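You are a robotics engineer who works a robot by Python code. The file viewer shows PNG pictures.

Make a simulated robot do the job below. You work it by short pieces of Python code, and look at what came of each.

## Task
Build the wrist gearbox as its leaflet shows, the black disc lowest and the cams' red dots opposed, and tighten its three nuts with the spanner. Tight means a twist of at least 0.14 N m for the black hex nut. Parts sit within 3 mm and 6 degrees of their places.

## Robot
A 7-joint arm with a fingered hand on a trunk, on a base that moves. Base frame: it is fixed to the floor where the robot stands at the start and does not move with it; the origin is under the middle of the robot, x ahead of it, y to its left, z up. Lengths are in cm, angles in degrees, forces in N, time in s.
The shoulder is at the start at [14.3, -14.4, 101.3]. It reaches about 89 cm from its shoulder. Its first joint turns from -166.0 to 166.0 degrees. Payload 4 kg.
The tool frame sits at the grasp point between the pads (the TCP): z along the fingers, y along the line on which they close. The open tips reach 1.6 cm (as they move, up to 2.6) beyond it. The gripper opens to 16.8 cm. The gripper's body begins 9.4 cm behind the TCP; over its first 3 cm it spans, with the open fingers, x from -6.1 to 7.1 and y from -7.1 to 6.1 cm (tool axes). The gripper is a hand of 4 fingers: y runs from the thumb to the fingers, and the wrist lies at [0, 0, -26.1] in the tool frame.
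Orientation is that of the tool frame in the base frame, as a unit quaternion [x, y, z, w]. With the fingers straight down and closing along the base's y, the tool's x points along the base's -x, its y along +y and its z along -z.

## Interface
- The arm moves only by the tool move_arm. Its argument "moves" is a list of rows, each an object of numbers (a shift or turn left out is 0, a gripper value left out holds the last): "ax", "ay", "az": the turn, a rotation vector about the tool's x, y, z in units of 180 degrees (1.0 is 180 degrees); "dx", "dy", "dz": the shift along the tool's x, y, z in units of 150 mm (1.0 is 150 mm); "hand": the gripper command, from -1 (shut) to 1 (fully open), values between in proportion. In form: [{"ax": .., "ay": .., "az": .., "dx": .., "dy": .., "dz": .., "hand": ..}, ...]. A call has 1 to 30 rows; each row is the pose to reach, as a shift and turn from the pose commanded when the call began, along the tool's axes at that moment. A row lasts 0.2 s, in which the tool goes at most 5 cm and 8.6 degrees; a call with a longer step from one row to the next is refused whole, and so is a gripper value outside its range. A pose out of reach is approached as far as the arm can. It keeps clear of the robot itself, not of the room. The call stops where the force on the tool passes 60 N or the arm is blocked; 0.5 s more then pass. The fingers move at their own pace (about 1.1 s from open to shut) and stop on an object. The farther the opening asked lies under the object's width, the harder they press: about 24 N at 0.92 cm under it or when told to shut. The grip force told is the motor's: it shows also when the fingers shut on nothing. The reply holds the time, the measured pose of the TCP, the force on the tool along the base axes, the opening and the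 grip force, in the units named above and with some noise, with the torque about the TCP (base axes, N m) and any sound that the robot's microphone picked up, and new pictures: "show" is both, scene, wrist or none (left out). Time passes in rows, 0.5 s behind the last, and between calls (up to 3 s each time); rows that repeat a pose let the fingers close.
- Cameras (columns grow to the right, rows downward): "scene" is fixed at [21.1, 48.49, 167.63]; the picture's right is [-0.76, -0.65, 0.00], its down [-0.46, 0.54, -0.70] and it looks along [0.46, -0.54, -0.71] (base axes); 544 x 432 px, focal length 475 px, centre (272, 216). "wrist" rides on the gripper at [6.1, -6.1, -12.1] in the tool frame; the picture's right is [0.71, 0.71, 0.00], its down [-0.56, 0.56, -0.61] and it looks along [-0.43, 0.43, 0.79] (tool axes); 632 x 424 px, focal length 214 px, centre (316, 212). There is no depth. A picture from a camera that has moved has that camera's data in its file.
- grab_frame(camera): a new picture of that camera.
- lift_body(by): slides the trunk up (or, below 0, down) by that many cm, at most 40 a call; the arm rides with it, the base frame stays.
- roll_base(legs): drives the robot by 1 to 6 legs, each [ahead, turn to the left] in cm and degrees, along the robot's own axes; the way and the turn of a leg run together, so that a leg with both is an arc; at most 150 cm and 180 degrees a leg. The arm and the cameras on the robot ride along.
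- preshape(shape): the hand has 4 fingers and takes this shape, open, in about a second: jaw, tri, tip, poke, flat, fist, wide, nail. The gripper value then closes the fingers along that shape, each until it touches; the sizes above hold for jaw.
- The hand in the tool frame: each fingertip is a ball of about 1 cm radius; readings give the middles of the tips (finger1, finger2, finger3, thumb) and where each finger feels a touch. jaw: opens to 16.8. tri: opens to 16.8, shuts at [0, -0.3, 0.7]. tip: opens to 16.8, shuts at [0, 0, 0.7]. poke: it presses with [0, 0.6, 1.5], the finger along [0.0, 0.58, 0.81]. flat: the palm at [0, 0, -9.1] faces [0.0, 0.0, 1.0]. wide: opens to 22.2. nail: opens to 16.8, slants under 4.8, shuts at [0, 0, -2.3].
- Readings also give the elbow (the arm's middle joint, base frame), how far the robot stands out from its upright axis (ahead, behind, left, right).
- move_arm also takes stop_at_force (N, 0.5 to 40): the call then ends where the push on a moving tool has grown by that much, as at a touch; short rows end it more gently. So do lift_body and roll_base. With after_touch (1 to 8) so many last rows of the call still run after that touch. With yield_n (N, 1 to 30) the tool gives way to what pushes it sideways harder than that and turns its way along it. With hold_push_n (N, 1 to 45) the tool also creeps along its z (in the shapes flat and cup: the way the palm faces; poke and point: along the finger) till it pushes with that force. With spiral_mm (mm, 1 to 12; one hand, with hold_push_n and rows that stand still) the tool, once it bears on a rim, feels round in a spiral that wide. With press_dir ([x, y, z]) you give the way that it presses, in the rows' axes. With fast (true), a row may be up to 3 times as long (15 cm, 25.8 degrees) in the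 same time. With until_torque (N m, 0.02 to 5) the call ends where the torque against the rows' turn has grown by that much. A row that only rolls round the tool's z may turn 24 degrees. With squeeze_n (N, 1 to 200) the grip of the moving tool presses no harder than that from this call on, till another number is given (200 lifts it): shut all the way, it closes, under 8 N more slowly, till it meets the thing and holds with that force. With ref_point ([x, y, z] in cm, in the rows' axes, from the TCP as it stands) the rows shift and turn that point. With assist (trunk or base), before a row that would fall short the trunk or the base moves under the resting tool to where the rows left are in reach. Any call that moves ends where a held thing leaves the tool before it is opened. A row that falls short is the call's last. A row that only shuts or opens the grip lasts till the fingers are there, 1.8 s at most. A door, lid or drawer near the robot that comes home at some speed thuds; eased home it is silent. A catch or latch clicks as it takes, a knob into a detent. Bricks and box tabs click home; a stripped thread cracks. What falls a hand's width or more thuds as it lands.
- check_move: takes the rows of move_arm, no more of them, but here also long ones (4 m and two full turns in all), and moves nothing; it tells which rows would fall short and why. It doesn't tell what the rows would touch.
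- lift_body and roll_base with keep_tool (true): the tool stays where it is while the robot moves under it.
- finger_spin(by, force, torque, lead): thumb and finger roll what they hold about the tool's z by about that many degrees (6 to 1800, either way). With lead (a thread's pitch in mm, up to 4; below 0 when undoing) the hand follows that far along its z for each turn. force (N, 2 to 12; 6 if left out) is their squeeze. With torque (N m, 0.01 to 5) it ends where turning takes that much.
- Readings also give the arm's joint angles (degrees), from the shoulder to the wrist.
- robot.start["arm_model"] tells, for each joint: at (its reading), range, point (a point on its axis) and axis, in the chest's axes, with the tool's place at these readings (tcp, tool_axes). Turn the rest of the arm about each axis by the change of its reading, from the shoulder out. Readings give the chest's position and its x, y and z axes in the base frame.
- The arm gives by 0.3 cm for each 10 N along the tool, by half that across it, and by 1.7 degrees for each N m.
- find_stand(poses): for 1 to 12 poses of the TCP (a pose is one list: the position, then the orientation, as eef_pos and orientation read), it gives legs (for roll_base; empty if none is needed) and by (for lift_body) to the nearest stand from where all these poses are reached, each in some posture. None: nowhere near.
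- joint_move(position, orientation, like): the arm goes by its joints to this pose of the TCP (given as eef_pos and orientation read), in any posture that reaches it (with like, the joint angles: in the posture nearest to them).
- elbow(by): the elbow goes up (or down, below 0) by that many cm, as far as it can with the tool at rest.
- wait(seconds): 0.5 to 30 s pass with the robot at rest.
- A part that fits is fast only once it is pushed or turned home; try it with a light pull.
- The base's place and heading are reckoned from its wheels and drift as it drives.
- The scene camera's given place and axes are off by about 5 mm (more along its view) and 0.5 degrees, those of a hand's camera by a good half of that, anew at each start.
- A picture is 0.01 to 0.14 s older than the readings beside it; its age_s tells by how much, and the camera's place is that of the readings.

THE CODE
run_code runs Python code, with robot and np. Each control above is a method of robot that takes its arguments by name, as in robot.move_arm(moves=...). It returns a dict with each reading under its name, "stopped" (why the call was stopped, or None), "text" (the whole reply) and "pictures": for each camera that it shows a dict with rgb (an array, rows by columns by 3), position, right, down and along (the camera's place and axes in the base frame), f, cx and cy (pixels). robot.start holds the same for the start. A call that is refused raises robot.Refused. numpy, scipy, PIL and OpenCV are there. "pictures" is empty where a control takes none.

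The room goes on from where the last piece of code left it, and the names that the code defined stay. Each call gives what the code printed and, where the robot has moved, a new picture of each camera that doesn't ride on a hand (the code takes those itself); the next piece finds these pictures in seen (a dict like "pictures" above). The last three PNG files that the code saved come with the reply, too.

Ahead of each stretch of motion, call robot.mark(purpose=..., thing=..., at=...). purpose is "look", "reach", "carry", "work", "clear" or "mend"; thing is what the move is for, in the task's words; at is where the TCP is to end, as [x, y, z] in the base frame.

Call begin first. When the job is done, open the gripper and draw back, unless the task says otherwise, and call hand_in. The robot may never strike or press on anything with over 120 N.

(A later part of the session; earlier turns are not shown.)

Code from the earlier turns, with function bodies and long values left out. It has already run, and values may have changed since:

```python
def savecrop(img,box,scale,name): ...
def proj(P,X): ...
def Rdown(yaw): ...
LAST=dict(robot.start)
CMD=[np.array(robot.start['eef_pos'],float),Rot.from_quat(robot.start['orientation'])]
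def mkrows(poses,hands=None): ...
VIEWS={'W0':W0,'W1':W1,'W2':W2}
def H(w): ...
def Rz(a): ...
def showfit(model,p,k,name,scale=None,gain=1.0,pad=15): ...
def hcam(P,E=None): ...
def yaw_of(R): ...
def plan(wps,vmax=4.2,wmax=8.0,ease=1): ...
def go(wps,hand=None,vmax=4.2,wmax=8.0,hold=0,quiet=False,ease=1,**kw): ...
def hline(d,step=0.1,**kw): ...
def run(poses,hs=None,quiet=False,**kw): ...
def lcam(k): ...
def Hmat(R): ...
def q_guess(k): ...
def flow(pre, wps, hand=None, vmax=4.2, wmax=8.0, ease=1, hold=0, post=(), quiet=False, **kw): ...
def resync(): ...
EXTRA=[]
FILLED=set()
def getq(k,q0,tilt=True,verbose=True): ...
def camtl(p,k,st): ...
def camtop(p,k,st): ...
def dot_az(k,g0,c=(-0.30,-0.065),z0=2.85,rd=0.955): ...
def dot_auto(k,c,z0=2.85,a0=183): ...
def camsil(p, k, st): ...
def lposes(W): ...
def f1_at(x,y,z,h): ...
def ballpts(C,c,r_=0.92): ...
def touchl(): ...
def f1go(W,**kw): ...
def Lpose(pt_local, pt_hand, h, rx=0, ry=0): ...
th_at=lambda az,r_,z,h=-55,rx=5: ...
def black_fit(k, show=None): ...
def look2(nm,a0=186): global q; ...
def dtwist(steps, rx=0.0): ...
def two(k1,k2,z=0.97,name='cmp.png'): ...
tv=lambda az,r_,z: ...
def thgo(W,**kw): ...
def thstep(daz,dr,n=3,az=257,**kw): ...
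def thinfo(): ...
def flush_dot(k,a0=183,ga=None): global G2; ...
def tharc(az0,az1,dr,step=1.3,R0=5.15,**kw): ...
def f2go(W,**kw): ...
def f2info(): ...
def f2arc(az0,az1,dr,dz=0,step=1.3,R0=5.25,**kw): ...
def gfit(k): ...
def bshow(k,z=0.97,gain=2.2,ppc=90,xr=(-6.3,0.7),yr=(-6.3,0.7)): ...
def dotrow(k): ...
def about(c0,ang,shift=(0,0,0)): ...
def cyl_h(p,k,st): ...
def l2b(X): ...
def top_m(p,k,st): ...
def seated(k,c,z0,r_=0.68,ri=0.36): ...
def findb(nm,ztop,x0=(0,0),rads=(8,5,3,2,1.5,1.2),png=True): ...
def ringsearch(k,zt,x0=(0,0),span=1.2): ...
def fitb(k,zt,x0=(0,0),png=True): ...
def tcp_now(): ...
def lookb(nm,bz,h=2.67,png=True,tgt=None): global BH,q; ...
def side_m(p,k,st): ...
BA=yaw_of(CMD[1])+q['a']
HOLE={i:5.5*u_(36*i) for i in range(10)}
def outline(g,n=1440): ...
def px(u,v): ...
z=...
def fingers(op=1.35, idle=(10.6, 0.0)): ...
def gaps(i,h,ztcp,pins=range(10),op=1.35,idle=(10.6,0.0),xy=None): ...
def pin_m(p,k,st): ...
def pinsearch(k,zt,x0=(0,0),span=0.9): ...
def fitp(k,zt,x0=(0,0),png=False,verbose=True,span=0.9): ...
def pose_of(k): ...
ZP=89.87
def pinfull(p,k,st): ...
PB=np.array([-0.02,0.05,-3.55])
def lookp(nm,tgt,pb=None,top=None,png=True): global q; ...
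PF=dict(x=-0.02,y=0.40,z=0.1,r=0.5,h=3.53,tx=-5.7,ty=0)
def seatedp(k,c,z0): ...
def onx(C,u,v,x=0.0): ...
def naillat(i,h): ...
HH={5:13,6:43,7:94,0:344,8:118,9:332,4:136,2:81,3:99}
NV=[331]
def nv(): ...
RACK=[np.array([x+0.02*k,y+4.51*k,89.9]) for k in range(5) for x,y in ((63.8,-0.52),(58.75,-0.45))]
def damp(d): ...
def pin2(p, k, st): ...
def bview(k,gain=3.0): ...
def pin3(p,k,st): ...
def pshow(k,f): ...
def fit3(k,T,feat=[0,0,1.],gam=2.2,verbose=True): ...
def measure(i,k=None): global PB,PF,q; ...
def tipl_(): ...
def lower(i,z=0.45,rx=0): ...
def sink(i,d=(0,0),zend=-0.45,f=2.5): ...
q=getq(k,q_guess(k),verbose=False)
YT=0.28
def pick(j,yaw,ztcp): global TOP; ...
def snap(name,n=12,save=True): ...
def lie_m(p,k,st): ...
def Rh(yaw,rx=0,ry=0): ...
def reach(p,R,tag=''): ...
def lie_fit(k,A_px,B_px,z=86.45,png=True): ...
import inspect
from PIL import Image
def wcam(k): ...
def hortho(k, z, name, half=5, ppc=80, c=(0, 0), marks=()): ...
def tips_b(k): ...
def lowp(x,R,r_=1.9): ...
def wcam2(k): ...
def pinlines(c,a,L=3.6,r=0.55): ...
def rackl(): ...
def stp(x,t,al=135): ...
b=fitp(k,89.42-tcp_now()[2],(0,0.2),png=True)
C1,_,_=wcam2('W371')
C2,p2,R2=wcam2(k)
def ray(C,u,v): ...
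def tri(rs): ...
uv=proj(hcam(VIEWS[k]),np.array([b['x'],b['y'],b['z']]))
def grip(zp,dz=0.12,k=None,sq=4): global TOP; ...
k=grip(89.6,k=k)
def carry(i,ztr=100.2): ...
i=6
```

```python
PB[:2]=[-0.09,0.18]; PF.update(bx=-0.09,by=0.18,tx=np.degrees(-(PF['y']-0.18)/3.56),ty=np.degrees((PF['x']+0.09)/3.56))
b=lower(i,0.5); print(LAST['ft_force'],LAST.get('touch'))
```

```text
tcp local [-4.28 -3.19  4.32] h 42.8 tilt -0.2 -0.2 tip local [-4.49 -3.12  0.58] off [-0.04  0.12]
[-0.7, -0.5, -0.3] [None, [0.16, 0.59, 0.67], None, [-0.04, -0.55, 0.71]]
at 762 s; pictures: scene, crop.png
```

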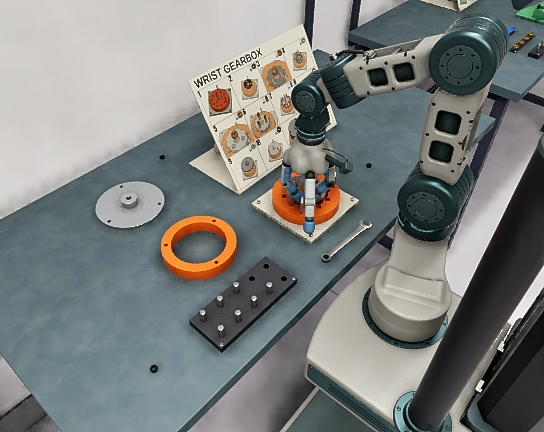

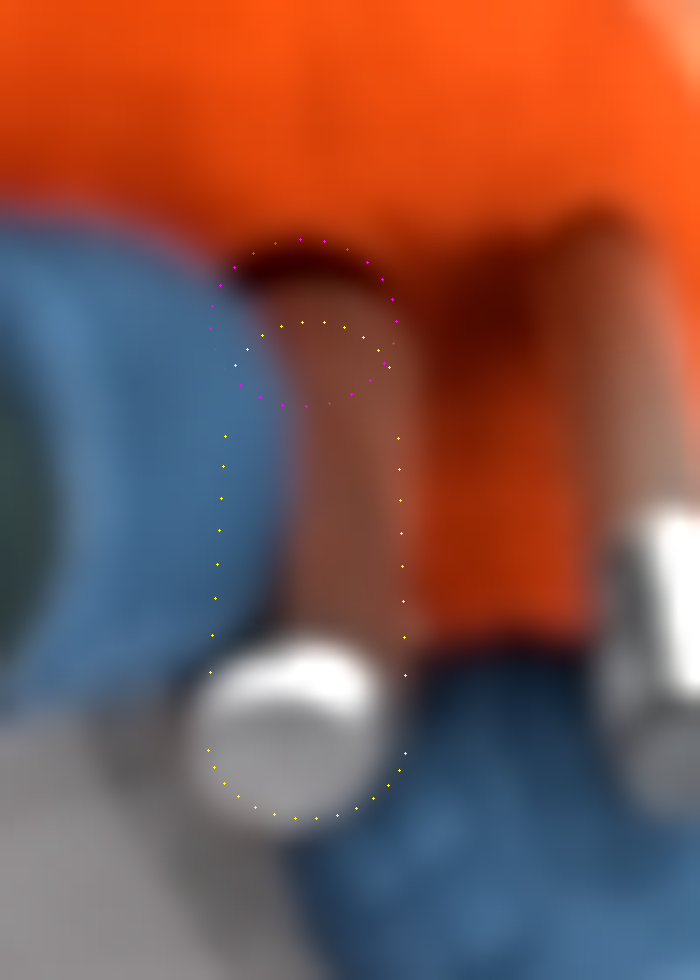

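```python
k='W%d'%NV[0]
t_=fitp(k,TOP['z'],(0,0.05),span=0.5)
T2=dict(TOP,x=t_['x'],y=t_['y'],x0=-0.33,y0=0.08)
fa=fit3(k,T2,[0,0,1.]); fb=fit3(k,T2,[1.,0,0])
showfit(pin3,fa,k,'fit.png',pad=14)
kh='W%d'%(NV[0]-1); t_=fitp(kh,TOP['z'],(0,0.05),span=0.5)
a=np.hstack([np.asarray(Image.fromarray(np.clip(VIEWS[x]['rgb'][150:220,296:346]*[1,1.3,2.2],0,255).astype(np.uint8)).resize((600,840),Image.BICUBIC)) for x in (kh,k)]); Image.fromarray(a).save('crop.png')
```

```text
x=-0.020(0.009) y=0.038(0.007) r=0.507(0.006) | n [36] rms 0.29
x=-0.073(0.030) y=0.089(0.030) bx=-0.276(0.012) by=0.116(0.019) | n [22] rms 0.19
x=-0.005(0.032) y=0.020(0.030) bx=-0.310(0.012) by=0.166(0.020) | n [19] rms 0.27
x=-0.074(0.007) y=0.015(0.007) r=0.493(0.005) | n [36] rms 0.26
at 762 s; pictures: fit.png, crop.png
```

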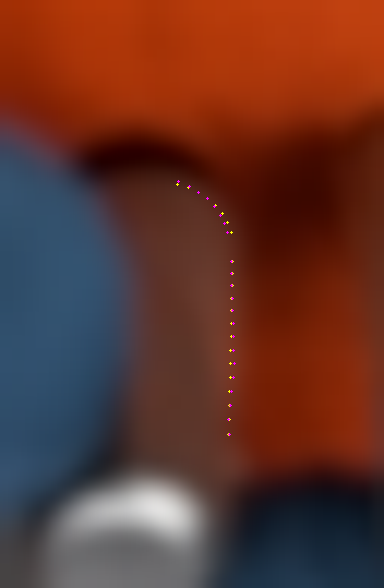

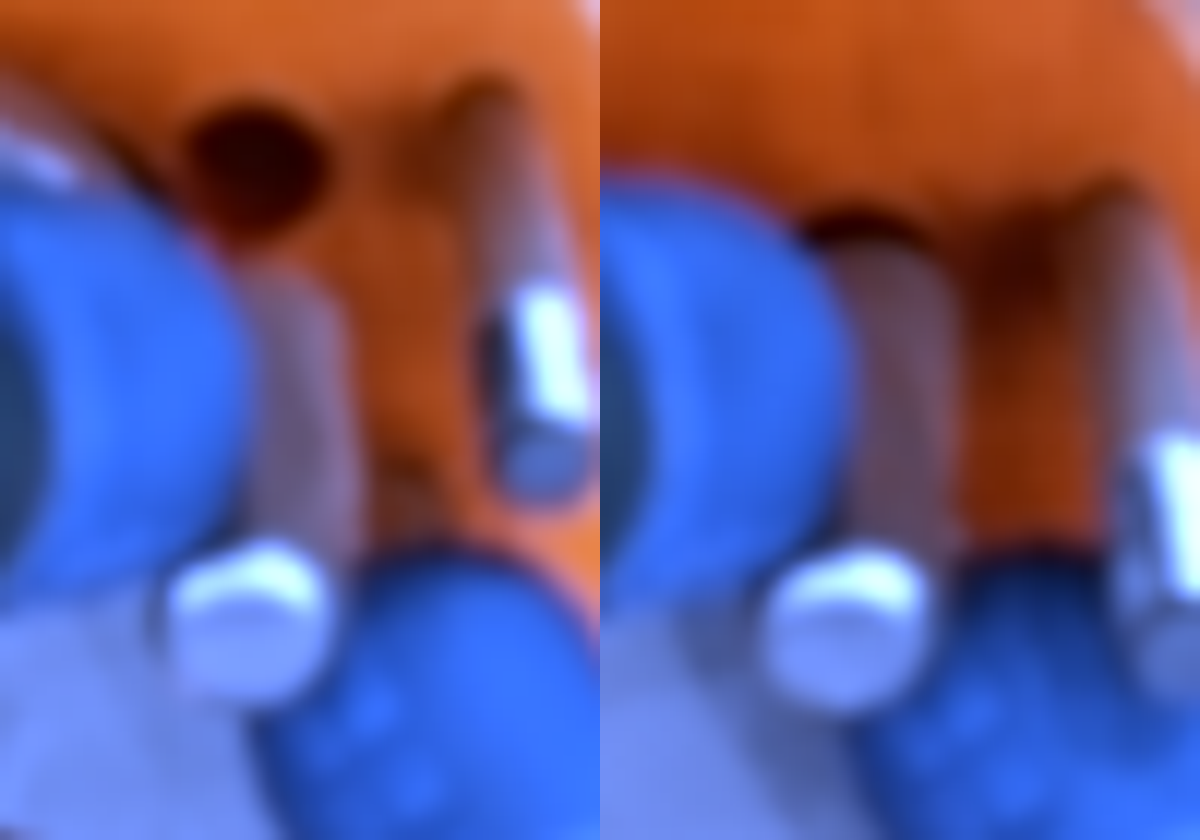

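```python
def setpf(x,y,bx,by):
    global PF,PB
    PF=dict(x=x,y=y,z=TOP['z'],r=0.5,bx=bx,by=by,h=3.56,tx=np.degrees(-(y-by)/3.56),ty=np.degrees((x-bx)/3.56)); PB=np.array([bx,by,TOP['z']-3.68])
setpf(-0.02,0.04,-0.29,0.14); print(PF['tx'],PF['ty'],(tipl_()-HOLE[i]).round(2))
t=tipl_(); e=HOLE[i]-t; tg=np.array([*(t[:2]+damp(e[:2])),0.42])
r=go([Lpose(tg,PB,-q['a'],ry=-4.0)],hand=-1,vmax=0.2,wmax=1.5,quiet=True); assert not r['stopped']
b=lookp(nv(),HOLE[i]); print(LAST['ft_force'],touchl())
```

```text
1.6094320087944474 4.345466423745007 [-0.16 -0.05  0.59]
tcp local [-4.44 -3.38  4.17] h 42.7 tilt -0.1 3.9 tip local [-4.56 -3.3   0.42] off [-0.11 -0.06]
[0.3, 0.5, 0.2] [None, array([-4.88, -3.05,  3.52]), None, array([-4.03, -3.8 ,  3.61])]
at 764 s; pictures: scene, crop.png
```

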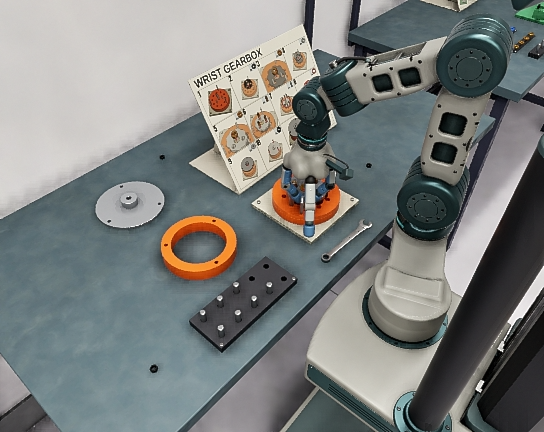

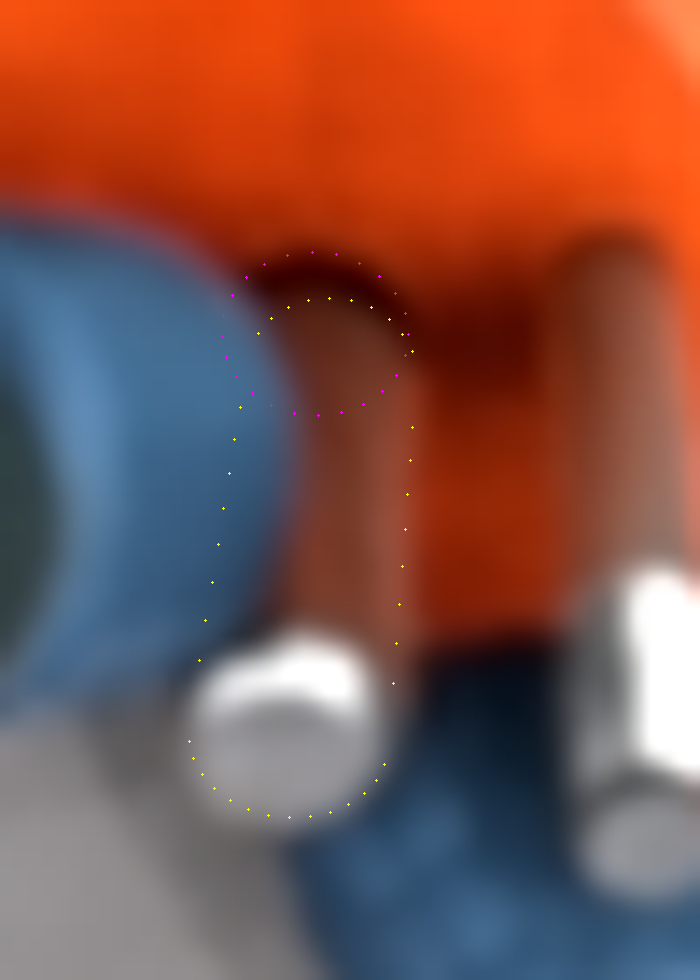

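```python
b=sink(i,(0.06,0.035),zend=-0.4)
```

```text
t 765.0 pos [67.16, -18.24, 93.78] yaw -47.9 tilt 4.4 F [-1.1, 0.5, 0.3] T [0.02, -0.02, -0.02] w 0.77 ff 4.1 stop stopped in row 5: the force on the tool changed by as much as was asked; the commanded pose now lies on the row's line, as far along as the tool got q [68.2, -81.5, -6.7, 135.4, 5.7, 48.8, -31.5]
    touch: [-, [0.0, 0.63, 0.84], -, [-0.09, -0.83, 0.74]]
    joints allow a turn about the tool's z of: [210.0, -140.0]
    stops so far: 2, the hardest at 87 N
    stopped in row 5: the force on the tool changed by as much as was asked; the commanded pose now lies on the row's line, as far along as the tool got
   tips [[10.72, 0.0, -0.02], [0.06, 1.32, 0.62], [-10.75, -0.02, -0.07], [0.02, -1.34, 0.75]]
stop: stopped in row 5: the force on the tool changed by as much as was asked; the commanded pose now lies on the row's line, as far along as the tool got F [-1.1, 0.5, 0.3]
tcp local [-4.38 -3.34  3.88] h 42.7 tilt -0.1 4.1 tip local [-4.5  -3.24  0.13] off [-0.05 -0.01]
[None, array([-4.76, -2.83,  3.04]), None, array([-3.71, -3.85,  3.15])]
at 765 s; pictures: scene, crop.png
```

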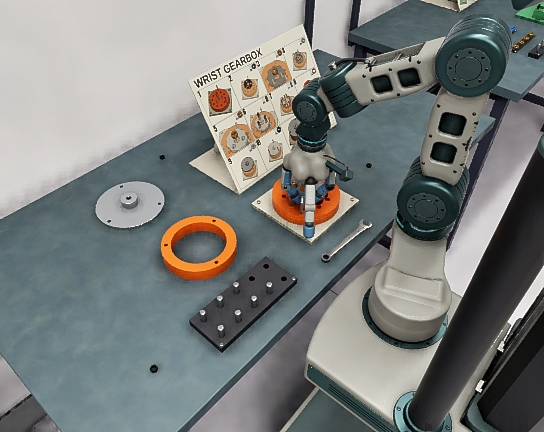

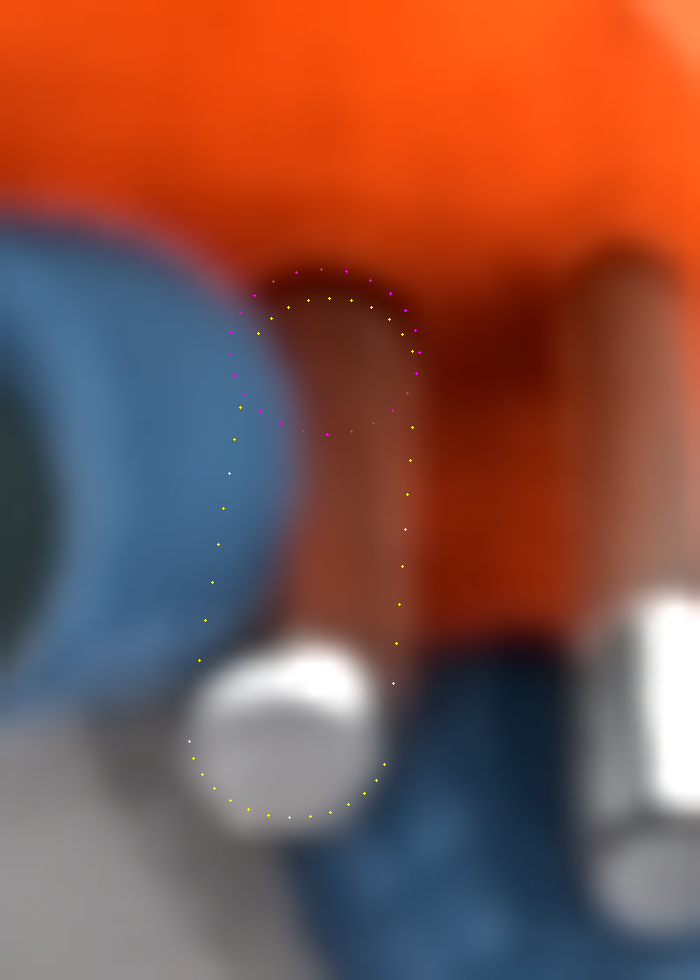

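```python
def release(i,w=1.4):
    global q
    robot.mark(purpose='clear',thing='pin',at=list(map(float,CMD[0])))
    r=run([(CMD[0].copy(),CMD[1])]*2,[H(w)]*2,quiet=True); print('w',LAST['grip_width'],LAST.get('touch'),[l for l in r['text'].split('\n') if 'sound' in l or 'heard' in l])
    k=nv(); snap(k,16,save=False); q=getq(k,q_guess(k),verbose=False)
    savecrop(np.clip(VIEWS[k]['rgb']*1.3,0,255),(286,140,356,230),10,'crop.png')
    return seatedp(k,HOLE[i],2.67)
release(i)
```

```text
w 1.31 [None, [-0.44, 1.57, 1.82], None, None] []
x=-0.132(0.011) y=0.084(0.009) r=0.434(0.008) | n [25] rms 0.23
top on the axis at z 2.57, side miss 0.01
at 766 s; pictures: scene, crop.png
```

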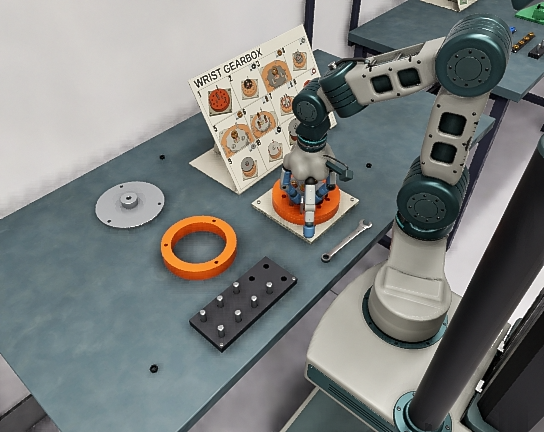

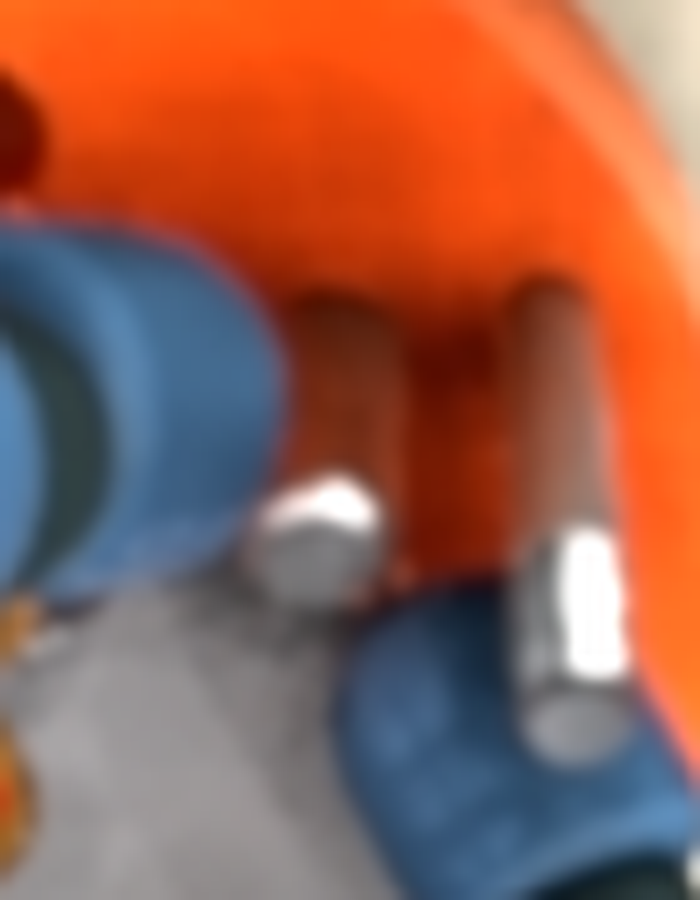

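```python
def done(i):
    FILLED.add(i); x=l2b(HOLE[i]); EXTRA.append((HOLE[i][0],HOLE[i][1],0.62,0,2.85))
print(EXTRA[-2:],[np.round(r_,2) for r_ in RACK],ZP)
done(6)
def pick(j,yaw,dz=0.14):
    p0=CMD[0].copy(); y0=yaw_of(CMD[1]); dy=(yaw-y0); R1=Rdown(yaw); tg=RACK[j]-Rz(yaw)@[0,YT,0]; d=tg-p0; d[2]=0; L=np.linalg.norm(d); d/=L
    robot.mark(purpose='reach',thing='pin',at=[float(tg[0]),float(tg[1]),ZP+dz])
    s=min(L-7,max(4,(-9.5-p0[1])/d[1]))
    pre=[(p0+[0,0,0.5],CMD[1]),(p0+[0,0,1.7],CMD[1]),(p0+[0,0,3.3],Rdown(y0))]
    wps=[(np.array([*(p0+2.0*d)[:2],98.6]),Rdown(y0+0.05*dy)),(np.array([*(p0+s*d)[:2],98.0]),Rdown(y0+dy*max(0.75,s/L))),(tg-0.6*d+[0,0,4.0],R1),(tg+[0,0,2.5],R1)]
    r=flow(pre,wps,hand=lambda i,n:None if i<3 else H(2.4),vmax=4.6,quiet=True,squeeze_n=200); assert not r['stopped']
    return grip(ZP,dz)
k=pick(3,3.3)
```

```text
[(np.float64(4.449593469062211), np.float64(3.232818887608602), 0.62, 0, 2.85), (np.float64(-5.5), np.float64(6.735557395310443e-16), 0.62, 0, 2.85)] [array([63.8 , -0.52, 89.9 ]), array([58.75, -0.45, 89.9 ]), array([63.82,  3.99, 89.9 ]), array([58.77,  4.06, 89.9 ]), array([63.84,  8.5 , 89.9 ]), array([58.79,  8.57, 89.9 ]), array([63.86, 13.01, 89.9 ]), array([58.81, 13.08, 89.9 ]), array([63.88, 17.52, 89.9 ]), array([58.83, 17.59, 89.9 ])] 89.87
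x=-0.100(0.008) y=0.343(0.008) r=0.541(0.006) | n [32] rms 0.20
t 769.6 pos [58.83, 3.85, 91.94] yaw 3.2 tilt 0.2 F [0.8, 0.1, 0.8] T [-0.01, -0.02, -0.01] w 2.27 ff 0.1 stop short q [41.9, -103.0, -5.2, 137.9, 0.3, 47.3, -30.7]
    out of reach, approached as far as the arm can: row 2 (row 2: the arm would meet the robot's body; short by 1.3 cm and 0.0 degrees)
    joints allow a turn about the tool's z of: [210.0, -140.0]
    stops so far: 2, the hardest at 87 N
Traceback (most recent call last):
  File "code481", line 13, in <module>
    k=pick(3,3.3)
  File "code481", line 12, in pick
    return grip(ZP,dz)
  File "code474", line 7, in grip
    r=go([((pg+CMD[0])/2*[0,0,1]+pg*[1,1,0],CMD[1]),(pg,CMD[1])],hand=None,vmax=1.4,quiet=True); assert not r['stopped']
                                                                                                        ^^^^^^^^^^^^^^^^
AssertionError
at 770 s; pictures: scene
```

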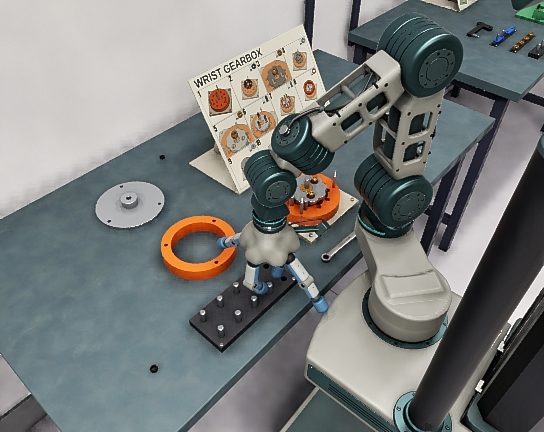

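```python
resync() if 'resync' in globals() and False else None
def ok_(poses):
    t=robot.check_move(moves=mkrows(poses))['text']; return t.startswith('every row')
for j in (3,5,7,9,4,6):
    print(j,[(y,ok_([(RACK[j]+[0,-0.3,4],Rdown(y)),(RACK[j]+[0,-0.3,-0.3],Rdown(y))])) for y in (-45,-30,-20,-10,0,10,27,45)])
```

```text
3 [(-45, True), (-30, True), (-20, False), (-10, False), (0, False), (10, False), (27, False), (45, True)]
5 [(-45, True), (-30, True), (-20, False), (-10, False), (0, False), (10, False), (27, False), (45, True)]
7 [(-45, True), (-30, True), (-20, True), (-10, True), (0, False), (10, False), (27, False), (45, True)]
9 [(-45, True), (-30, True), (-20, True), (-10, True), (0, True), (10, True), (27, True), (45, True)]
4 [(-45, True), (-30, True), (-20, True), (-10, True), (0, True), (10, True), (27, True), (45, True)]
6 [(-45, True), (-30, True), (-20, True), (-10, True), (0, True), (10, True), (27, True), (45, True)]
at 770 s; pictures: scene
```

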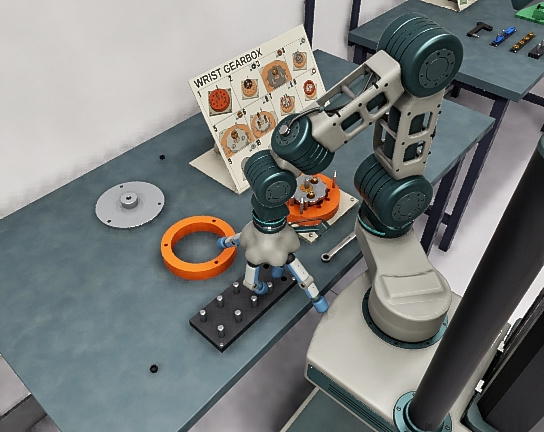

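```python
R1=Rdown(-32); tg=RACK[3]-Rz(-32)@[0,YT,0]
r=go([(tg+[0,0,2.2],R1)],hand=None,quiet=True); assert not r['stopped']
k=grip(ZP,0.14)
```

```text
x=0.102(0.008) y=0.245(0.007) r=0.543(0.005) | n [36] rms 0.21
x=0.038(0.010) y=0.297(0.008) r=0.553(0.006) | n [33] rms 0.31
x=0.014(0.009) y=0.205(0.008) r=0.545(0.006) | n [36] rms 0.32
w 0.47 ff 3.9 [None, [-0.01, 0.63, 0.79], None, [0.01, -0.59, 0.66]] [[11.18, -0.08, -0.27], [-0.02, 1.36, 0.67], [-11.29, 0.0, -0.43], [-0.02, -1.34, 0.63]] top {'x': 0.01, 'y': 0.2, 'z': -0.25, 'x0': 0.04, 'y0': 0.25}
Traceback (most recent call last):
  File "code483", line 3, in <module>
    k=grip(ZP,0.14)
  File "code474", line 16, in grip
    assert 0.5<LAST['grip_width']<1.15 and LAST['finger_force']>1.5
           ^^^^^^^^^^^^^^^^^^^^^^^^^^^^^^^^^^^^^^^^^^^^^^^^^^^^^^^^
AssertionError
at 774 s; pictures: scene
```

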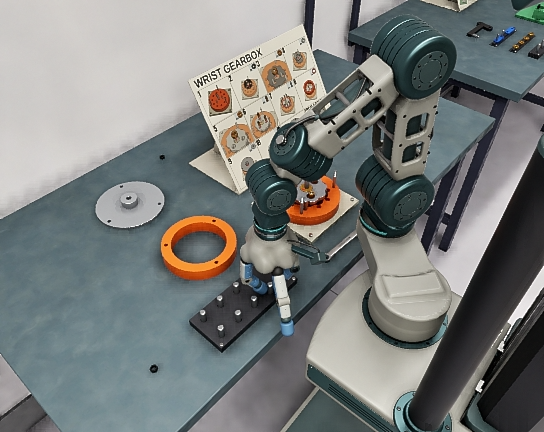

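```python
src=inspect.getsource(grip).replace("assert 0.5<LAST['grip_width']<1.15 and LAST['finger_force']>1.5","T_=LAST.get('touch'); assert T_ and T_[1] and T_[3] and LAST['finger_force']>1.5")
exec(src)
i=7; carry(i); measure(i)
```

```text
w 0.43 ff 3.9 [None, [0.08, 0.62, 0.76], None, [-0.05, -0.62, 0.6]] [70.0, -71.7, -11.1, 133.5, -0.4, 57.4, -89.4]
blue -0.07 0.34 n22 red 0.03 0.21 n19
tilt 0.8 0.1 PB [-0.03  0.28 -3.93] tip from hole [0.02 0.22 2.66]
at 778 s; pictures: scene, hover.png
```

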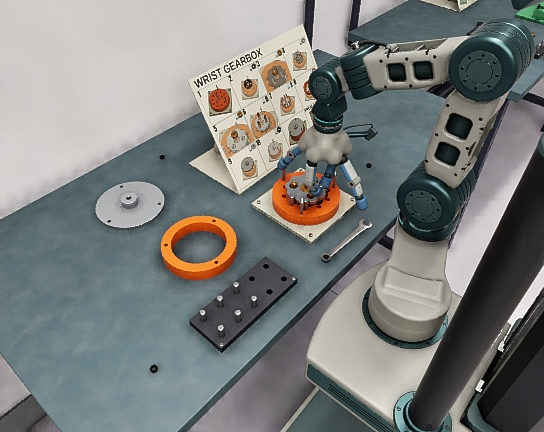

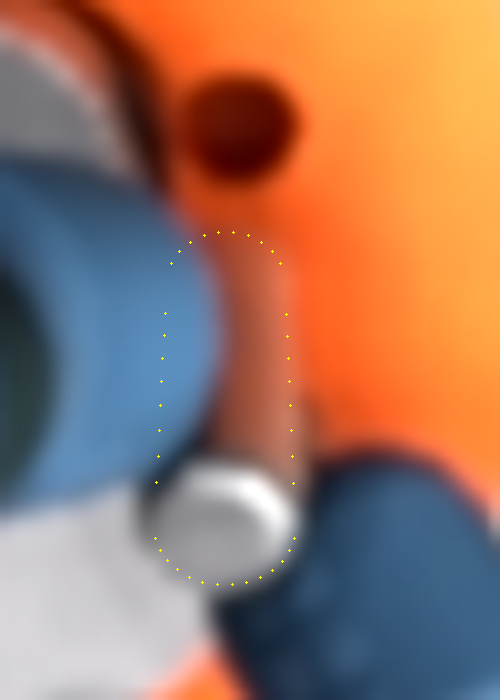

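```python
def lower(i,z=0.5,rx=0,ry=0):
    t=tipl_(); o=HOLE[i]/np.linalg.norm(HOLE[i]); e=HOLE[i]+0.03*o-t; tg=np.array([*(t[:2]+damp(e[:2])),z]); h=-q['a']
    zs=[min(t[2]-0.1,2.45),min(t[2]-0.4,2.1),1.5,0.95,z+0.15,z]; fs=[0.8,1,1,1,1,1]; os_=[0.05,0.06,0.05,0.02,0,0]
    P_=[Lpose(np.array([*(t[:2]+(tg[:2]-t[:2])*f+o[:2]*b),z_]),PB,h,rx=rx*min(1,(n+1)/3),ry=ry*min(1,(n+1)/3)) for n,(z_,f,b) in enumerate(zip(zs,fs,os_))]
    r=run(P_,[-1]*len(P_),quiet=True); assert not r['stopped']
    return lookp(nv(),HOLE[i])
b=lower(i); print(LAST['ft_force'],LAST.get('touch'))
```

```text
tcp local [-1.4  -5.1   4.33] h 93.8 tilt 0.1 -0.5 tip local [-1.67 -5.18  0.4 ] off [0.03 0.05]
[-0.1, 0.6, 0.0] [None, [-0.01, 0.63, 0.74], None, [-0.07, -0.58, 0.7]]
at 779 s; pictures: scene, crop.png
```

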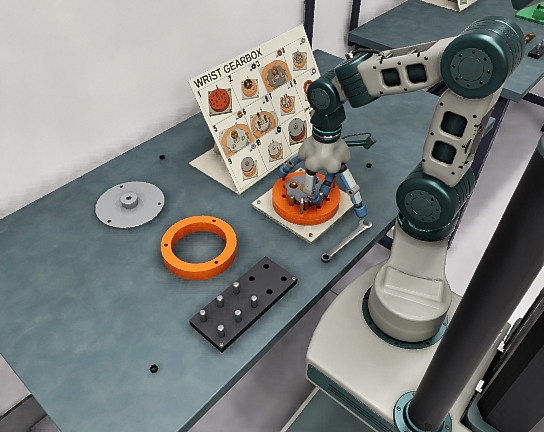

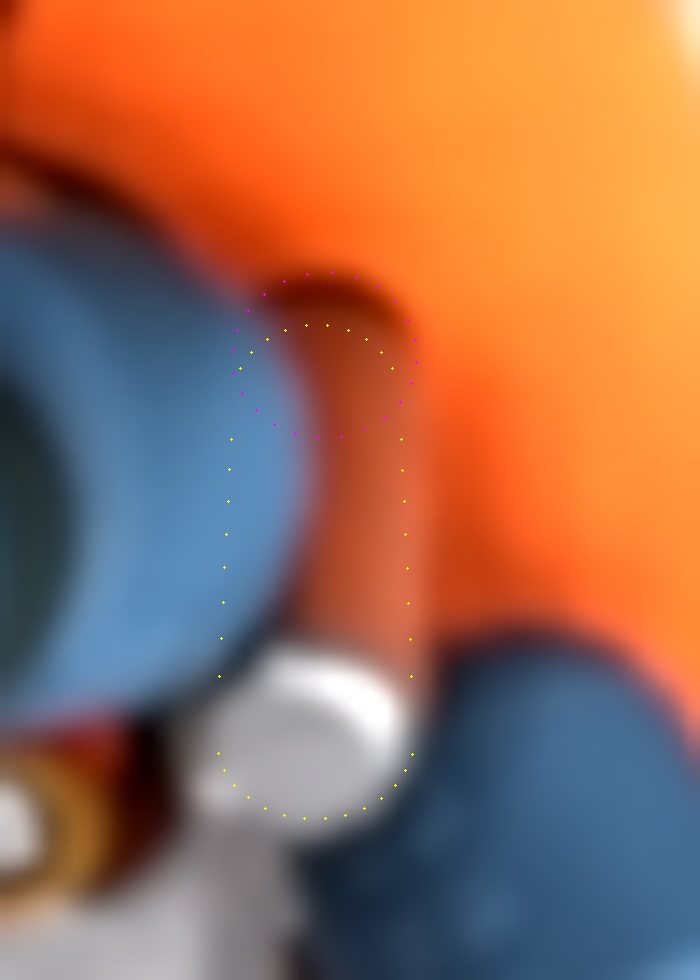

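```python
b=sink(i,(0,0),zend=-0.4)
```

```text
t 780.8 pos [65.27, -21.1, 93.89] yaw 3.3 tilt 0.3 F [0.5, -0.4, 1.6] T [0.0, -0.02, 0.0] w 0.43 ff 4.2 stop stopped in row 4: the force on the tool changed by as much as was asked; the commanded pose now lies on the row's line, as far along as the tool got q [69.4, -71.6, -8.3, 136.6, 0.1, 51.9, -89.5]
    touch: [-, [0.06, 0.64, 0.79], -, [-0.07, -0.71, 0.88]]
    joints allow a turn about the tool's z of: [270.0, -80.0]
    stops so far: 2, the hardest at 87 N
    stopped in row 4: the force on the tool changed by as much as was asked; the commanded pose now lies on the row's line, as far along as the tool got
   tips [[10.6, 0.02, 0.07], [-0.02, 1.36, 0.67], [-10.78, 0.03, -0.11], [-0.02, -1.34, 0.63]]
stop: stopped in row 4: the force on the tool changed by as much as was asked; the commanded pose now lies on the row's line, as far along as the tool got F [0.5, -0.4, 1.6]
tcp local [-1.41 -5.09  4.01] h 93.8 tilt 0.1 -0.4 tip local [-1.68 -5.17  0.07] off [0.02 0.07]
[None, array([-2.04, -5.2 ,  3.22]), None, array([-0.7 , -4.98,  3.13])]
at 781 s; pictures: scene, crop.png
```

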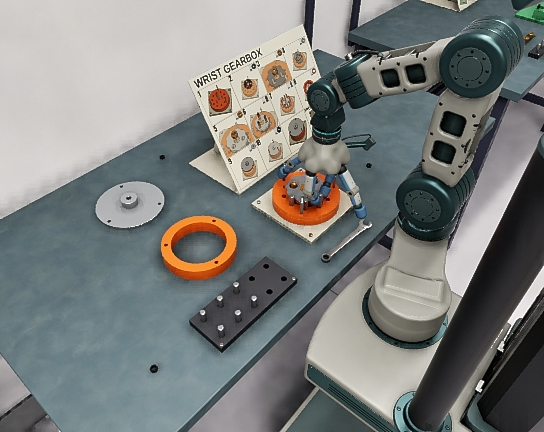

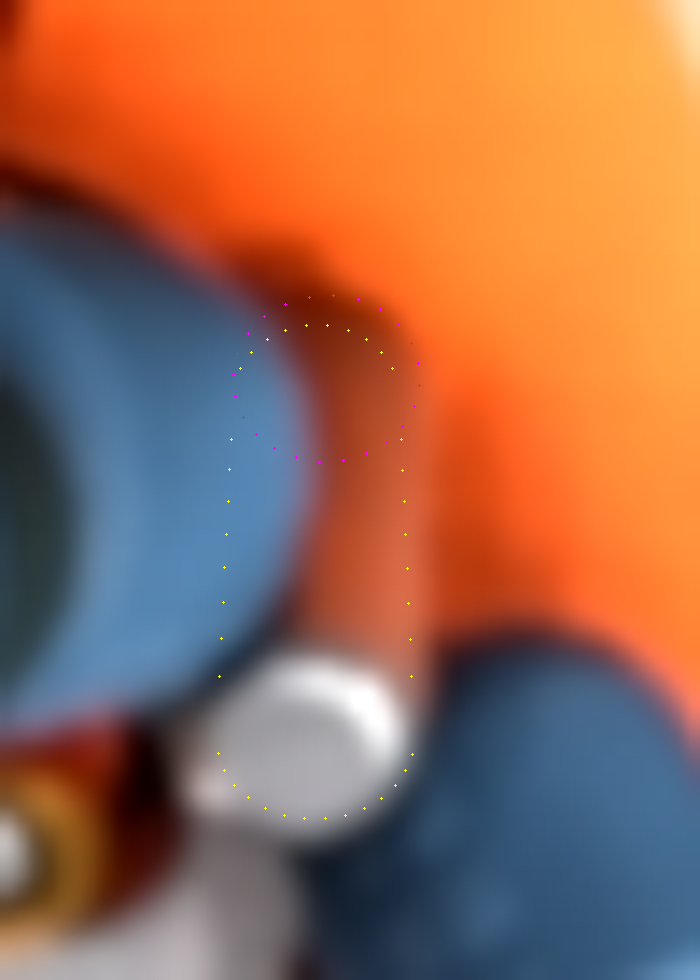

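```python
release(i)
```

```text
w 1.45 [None, None, None, [-0.41, -1.93, 1.79]] []
x=-0.037(0.008) y=0.358(0.008) r=0.532(0.006) | n [32] rms 0.22
top on the axis at z 2.80, side miss 0.02
at 782 s; pictures: scene, crop.png
```

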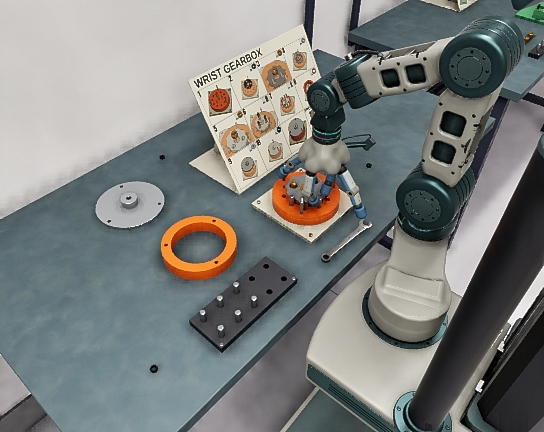

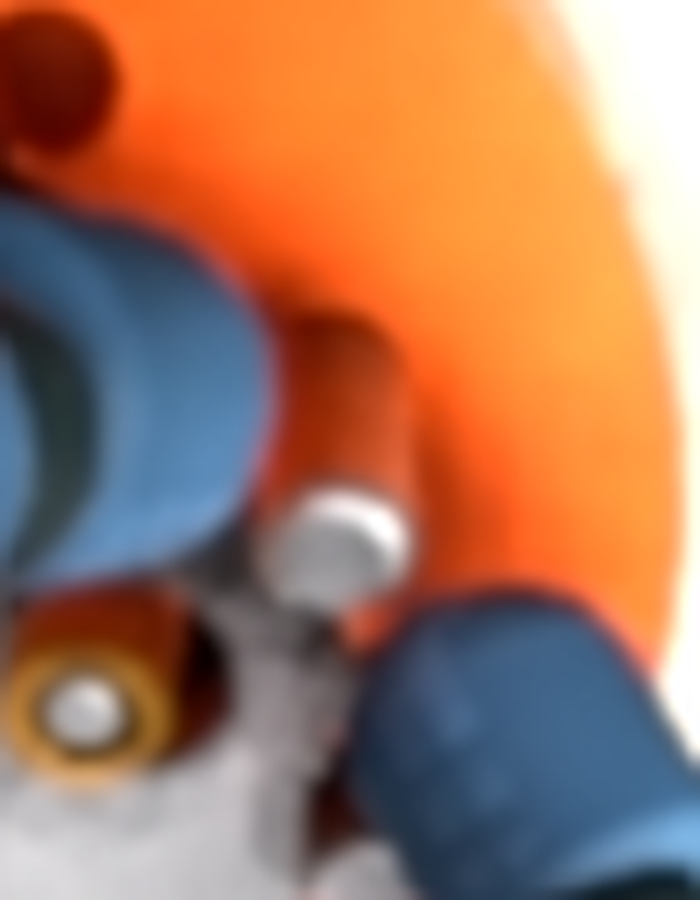

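```python
done(7)
k=pick(5,-45,0.1)
i=0; carry(i); measure(i)
```

```text
x=-0.103(0.007) y=0.294(0.007) r=0.560(0.005) | n [36] rms 0.19
x=0.132(0.009) y=0.479(0.007) r=0.555(0.006) | n [34] rms 0.28
x=0.120(0.009) y=0.279(0.007) r=0.559(0.006) | n [35] rms 0.28
x=0.124(0.008) y=0.249(0.007) r=0.553(0.005) | n [36] rms 0.24
x=0.003(0.009) y=0.270(0.008) r=0.538(0.006) | n [36] rms 0.33
w 0.98 ff 4.2 [None, [0.15, 0.57, 0.58], None, [0.1, -0.61, 0.51]] [[11.27, 0.03, -0.36], [-0.02, 1.35, 0.58], [-11.28, 0.02, -0.43], [0.0, -1.36, 0.63]] top {'x': 0.0, 'y': 0.27, 'z': -0.1, 'x0': 0.12, 'y0': 0.26}
w 0.93 ff 4.4 [None, [0.11, 0.69, 0.65], None, [0.1, -0.53, 0.62]] [75.1, -64.3, 3.2, 118.8, 0.0, 57.7, 7.5]
blue 0.07 0.18 n17 red -0.08 0.30 n21
tilt -0.6 0.0 PB [-0.02  0.25 -3.78] tip from hole [-0.01  0.23  2.58]
at 794 s; pictures: scene, hover.png
```

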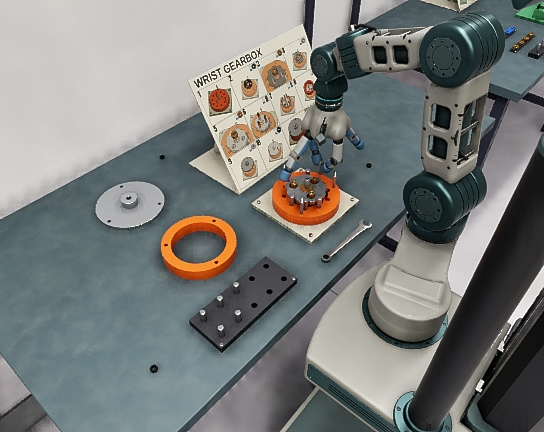

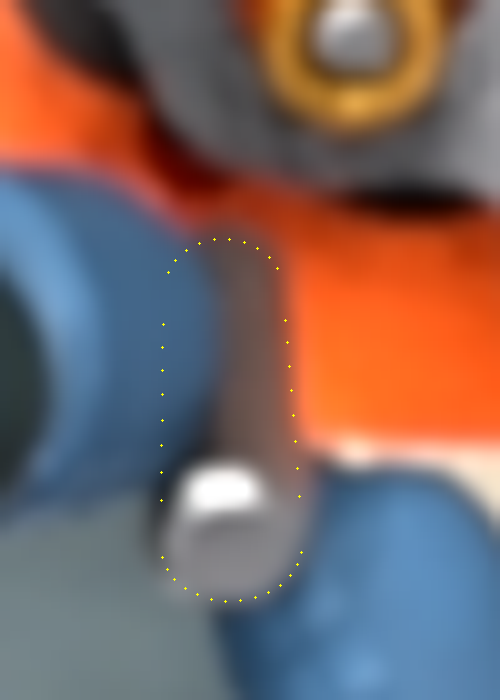

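```python
b=lower(i); print(LAST['ft_force'],LAST.get('touch'))
```

```text
tcp local [ 5.5  -0.16  4.31] h -15.9 tilt 0.1 -0.3 tip local [5.52 0.09 0.53] off [0.02 0.09]
[0.5, 0.1, -0.6] [None, [0.12, 0.71, 0.59], None, [0.04, -0.54, 0.49]]
at 795 s; pictures: scene, crop.png
```

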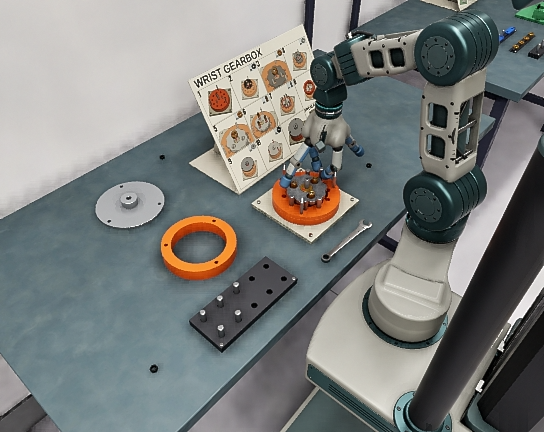

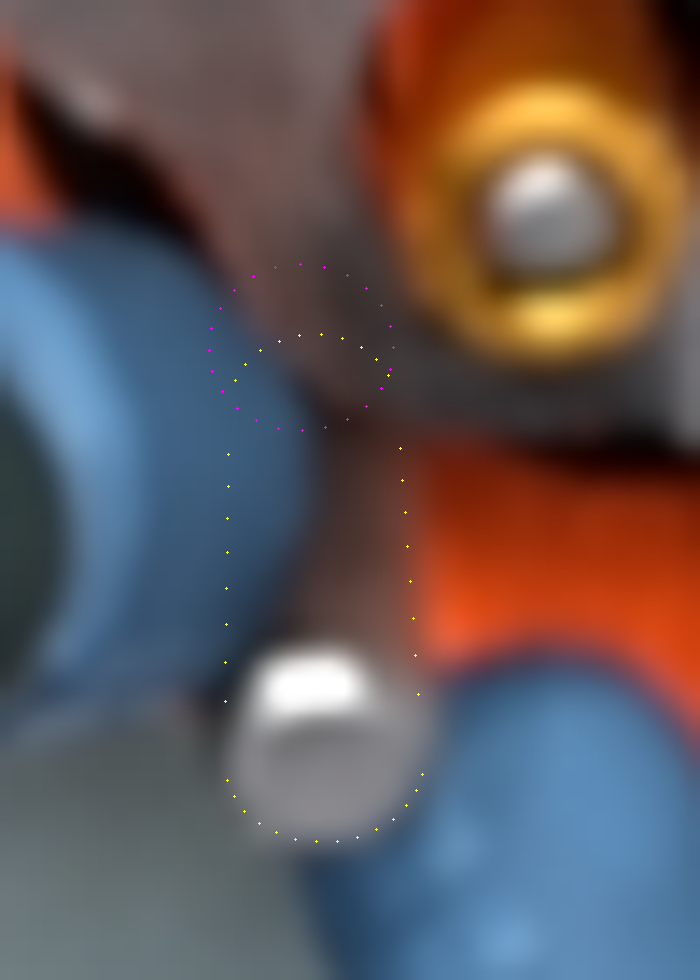

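```python
b=sink(i,(0.02,-0.07),zend=-0.4)
```

```text
stop: None F [0.2, 0.0, -0.2]
tcp local [ 5.53 -0.22  3.49] h -15.9 tilt 0.2 -0.3 tip local [ 5.55  0.02 -0.29] off [0.05 0.02]
[None, array([5.57, 0.51, 2.75]), None, array([ 5.27, -0.63,  2.95])]
at 797 s; pictures: scene, crop.png
```

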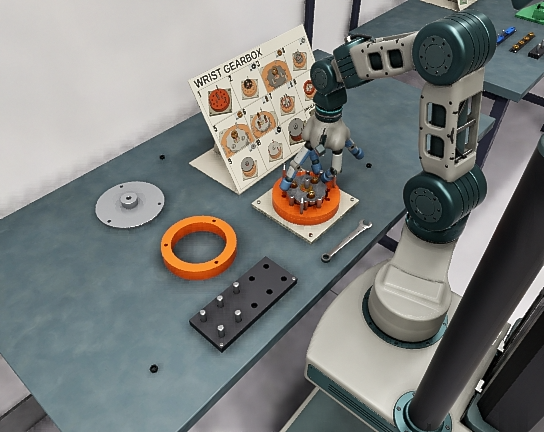

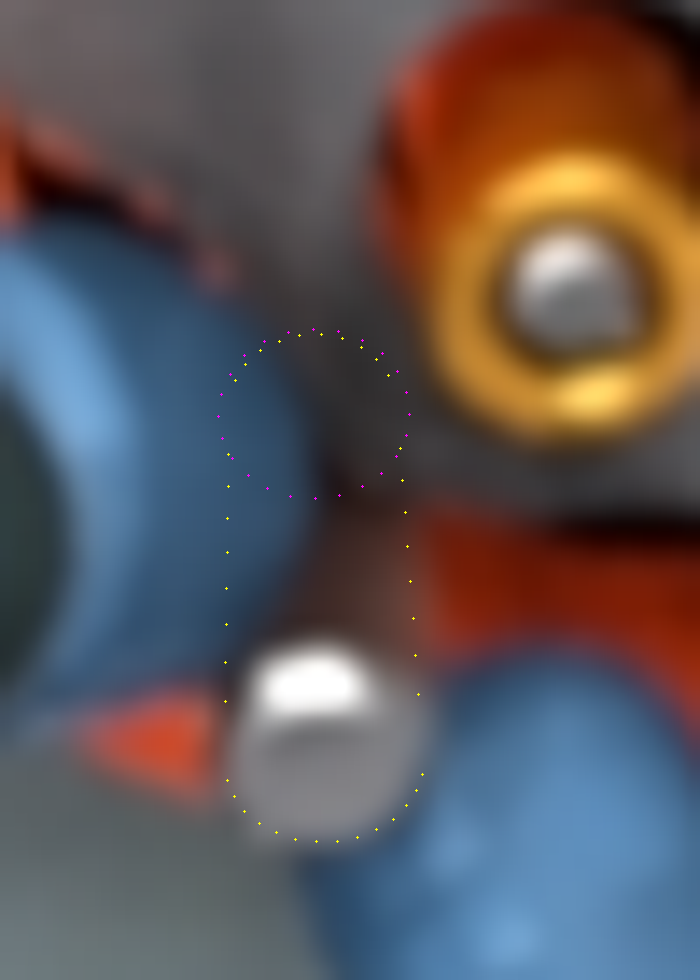

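```python
z=release(i); assert 2.4<z<2.95
done(0)
k=pick(4,27.3,0.12)
i=8; carry(i); measure(i)
```

```text
w 1.4 None []
x=-0.382(0.012) y=0.190(0.009) r=0.475(0.006) | n [23] rms 0.26
top on the axis at z 2.30, side miss 0.21
Traceback (most recent call last):
  File "code491", line 1, in <module>
    z=release(i); assert 2.4<z<2.95
                         ^^^^^^^^^^
AssertionError
at 798 s; pictures: scene, crop.png
```

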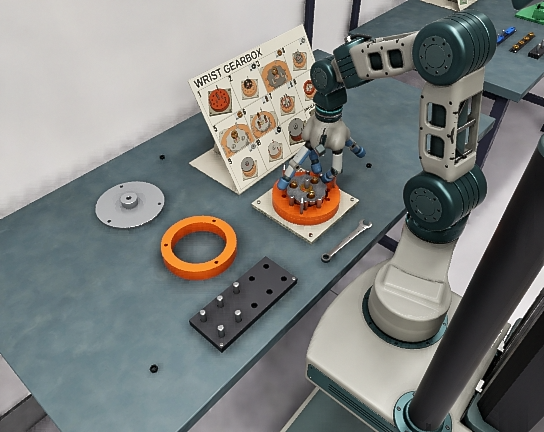

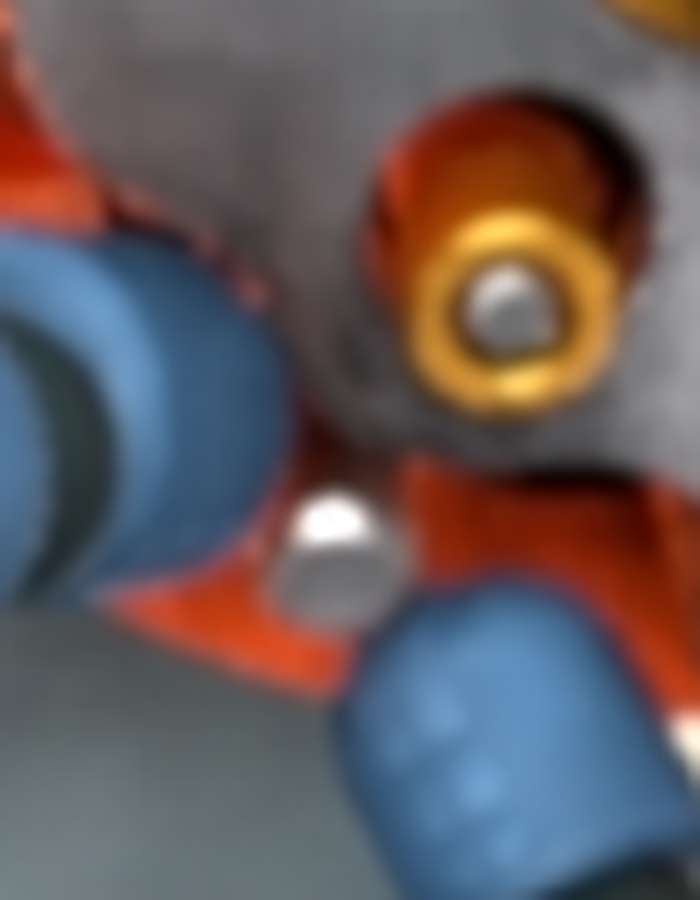

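```python
def seat_px(k,i,u,v):
    C=lcam(k); o,d=ray(C,u+0.5,v+0.5); s=(HOLE[i][:2]-o[:2])@d[:2]/(d[:2]@d[:2]); Y=o+s*d; print('z %.2f miss %.2f'%(Y[2],np.linalg.norm(Y[:2]-HOLE[i][:2]))); return Y[2]
z=seat_px('W%d'%NV[0],0,319.3,195.8); assert 2.4<z<2.95
done(0)
k=pick(4,27.3,0.12)
i=8; carry(i); measure(i)
```

```text
z 2.47 miss 0.08
x=-0.218(0.008) y=0.507(0.008) r=0.494(0.006) | n [36] rms 0.23
x=0.107(0.007) y=0.334(0.008) r=0.526(0.006) | n [30] rms 0.18
x=0.090(0.007) y=0.194(0.008) r=0.525(0.006) | n [34] rms 0.26
w 0.57 ff 3.8 [None, [-0.16, 0.53, 0.71], None, [0.07, -0.59, 0.63]] [[11.04, 0.0, -0.2], [-0.04, 1.27, 0.74], [-11.13, -0.02, -0.21], [-0.07, -1.41, 0.68]] top {'x': 0.09, 'y': 0.19, 'z': -0.19, 'x0': 0.11, 'y0': 0.26}
w 0.56 ff 3.9 [None, [0.05, 0.48, 0.72], None, [-0.01, -0.68, 0.68]] [75.7, -71.4, -7.5, 130.3, 0.1, 57.0, -120.5]
blue 0.00 0.26 n20 red 0.05 0.28 n19
tilt 0.8 0.5 PB [ 0.03  0.27 -3.87] tip from hole [0.08 0.24 2.52]
at 810 s; pictures: scene, hover.png
```

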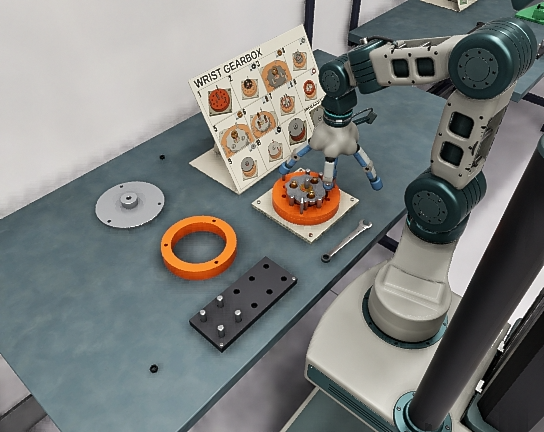

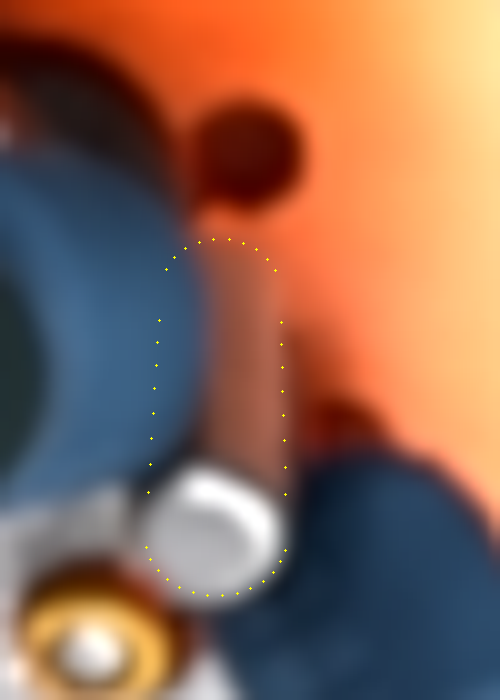

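```python
exec(inspect.getsource(carry).replace("HOLE[i]+[0,0,2.5+","HOLE[i]+[-0.02,-0.18,2.5+"))
b=lower(i); print(LAST['ft_force'],LAST.get('touch'))
```

```text
tcp local [ 2.   -5.01  4.61] h 118.3 tilt -0.3 0.2 tip local [ 1.72 -5.11  0.74] off [0.02 0.12]
[0.4, 0.0, 4.0] [None, [0.05, 0.58, 0.7], None, [-0.03, -0.57, 0.61]]
at 811 s; pictures: scene, crop.png
```

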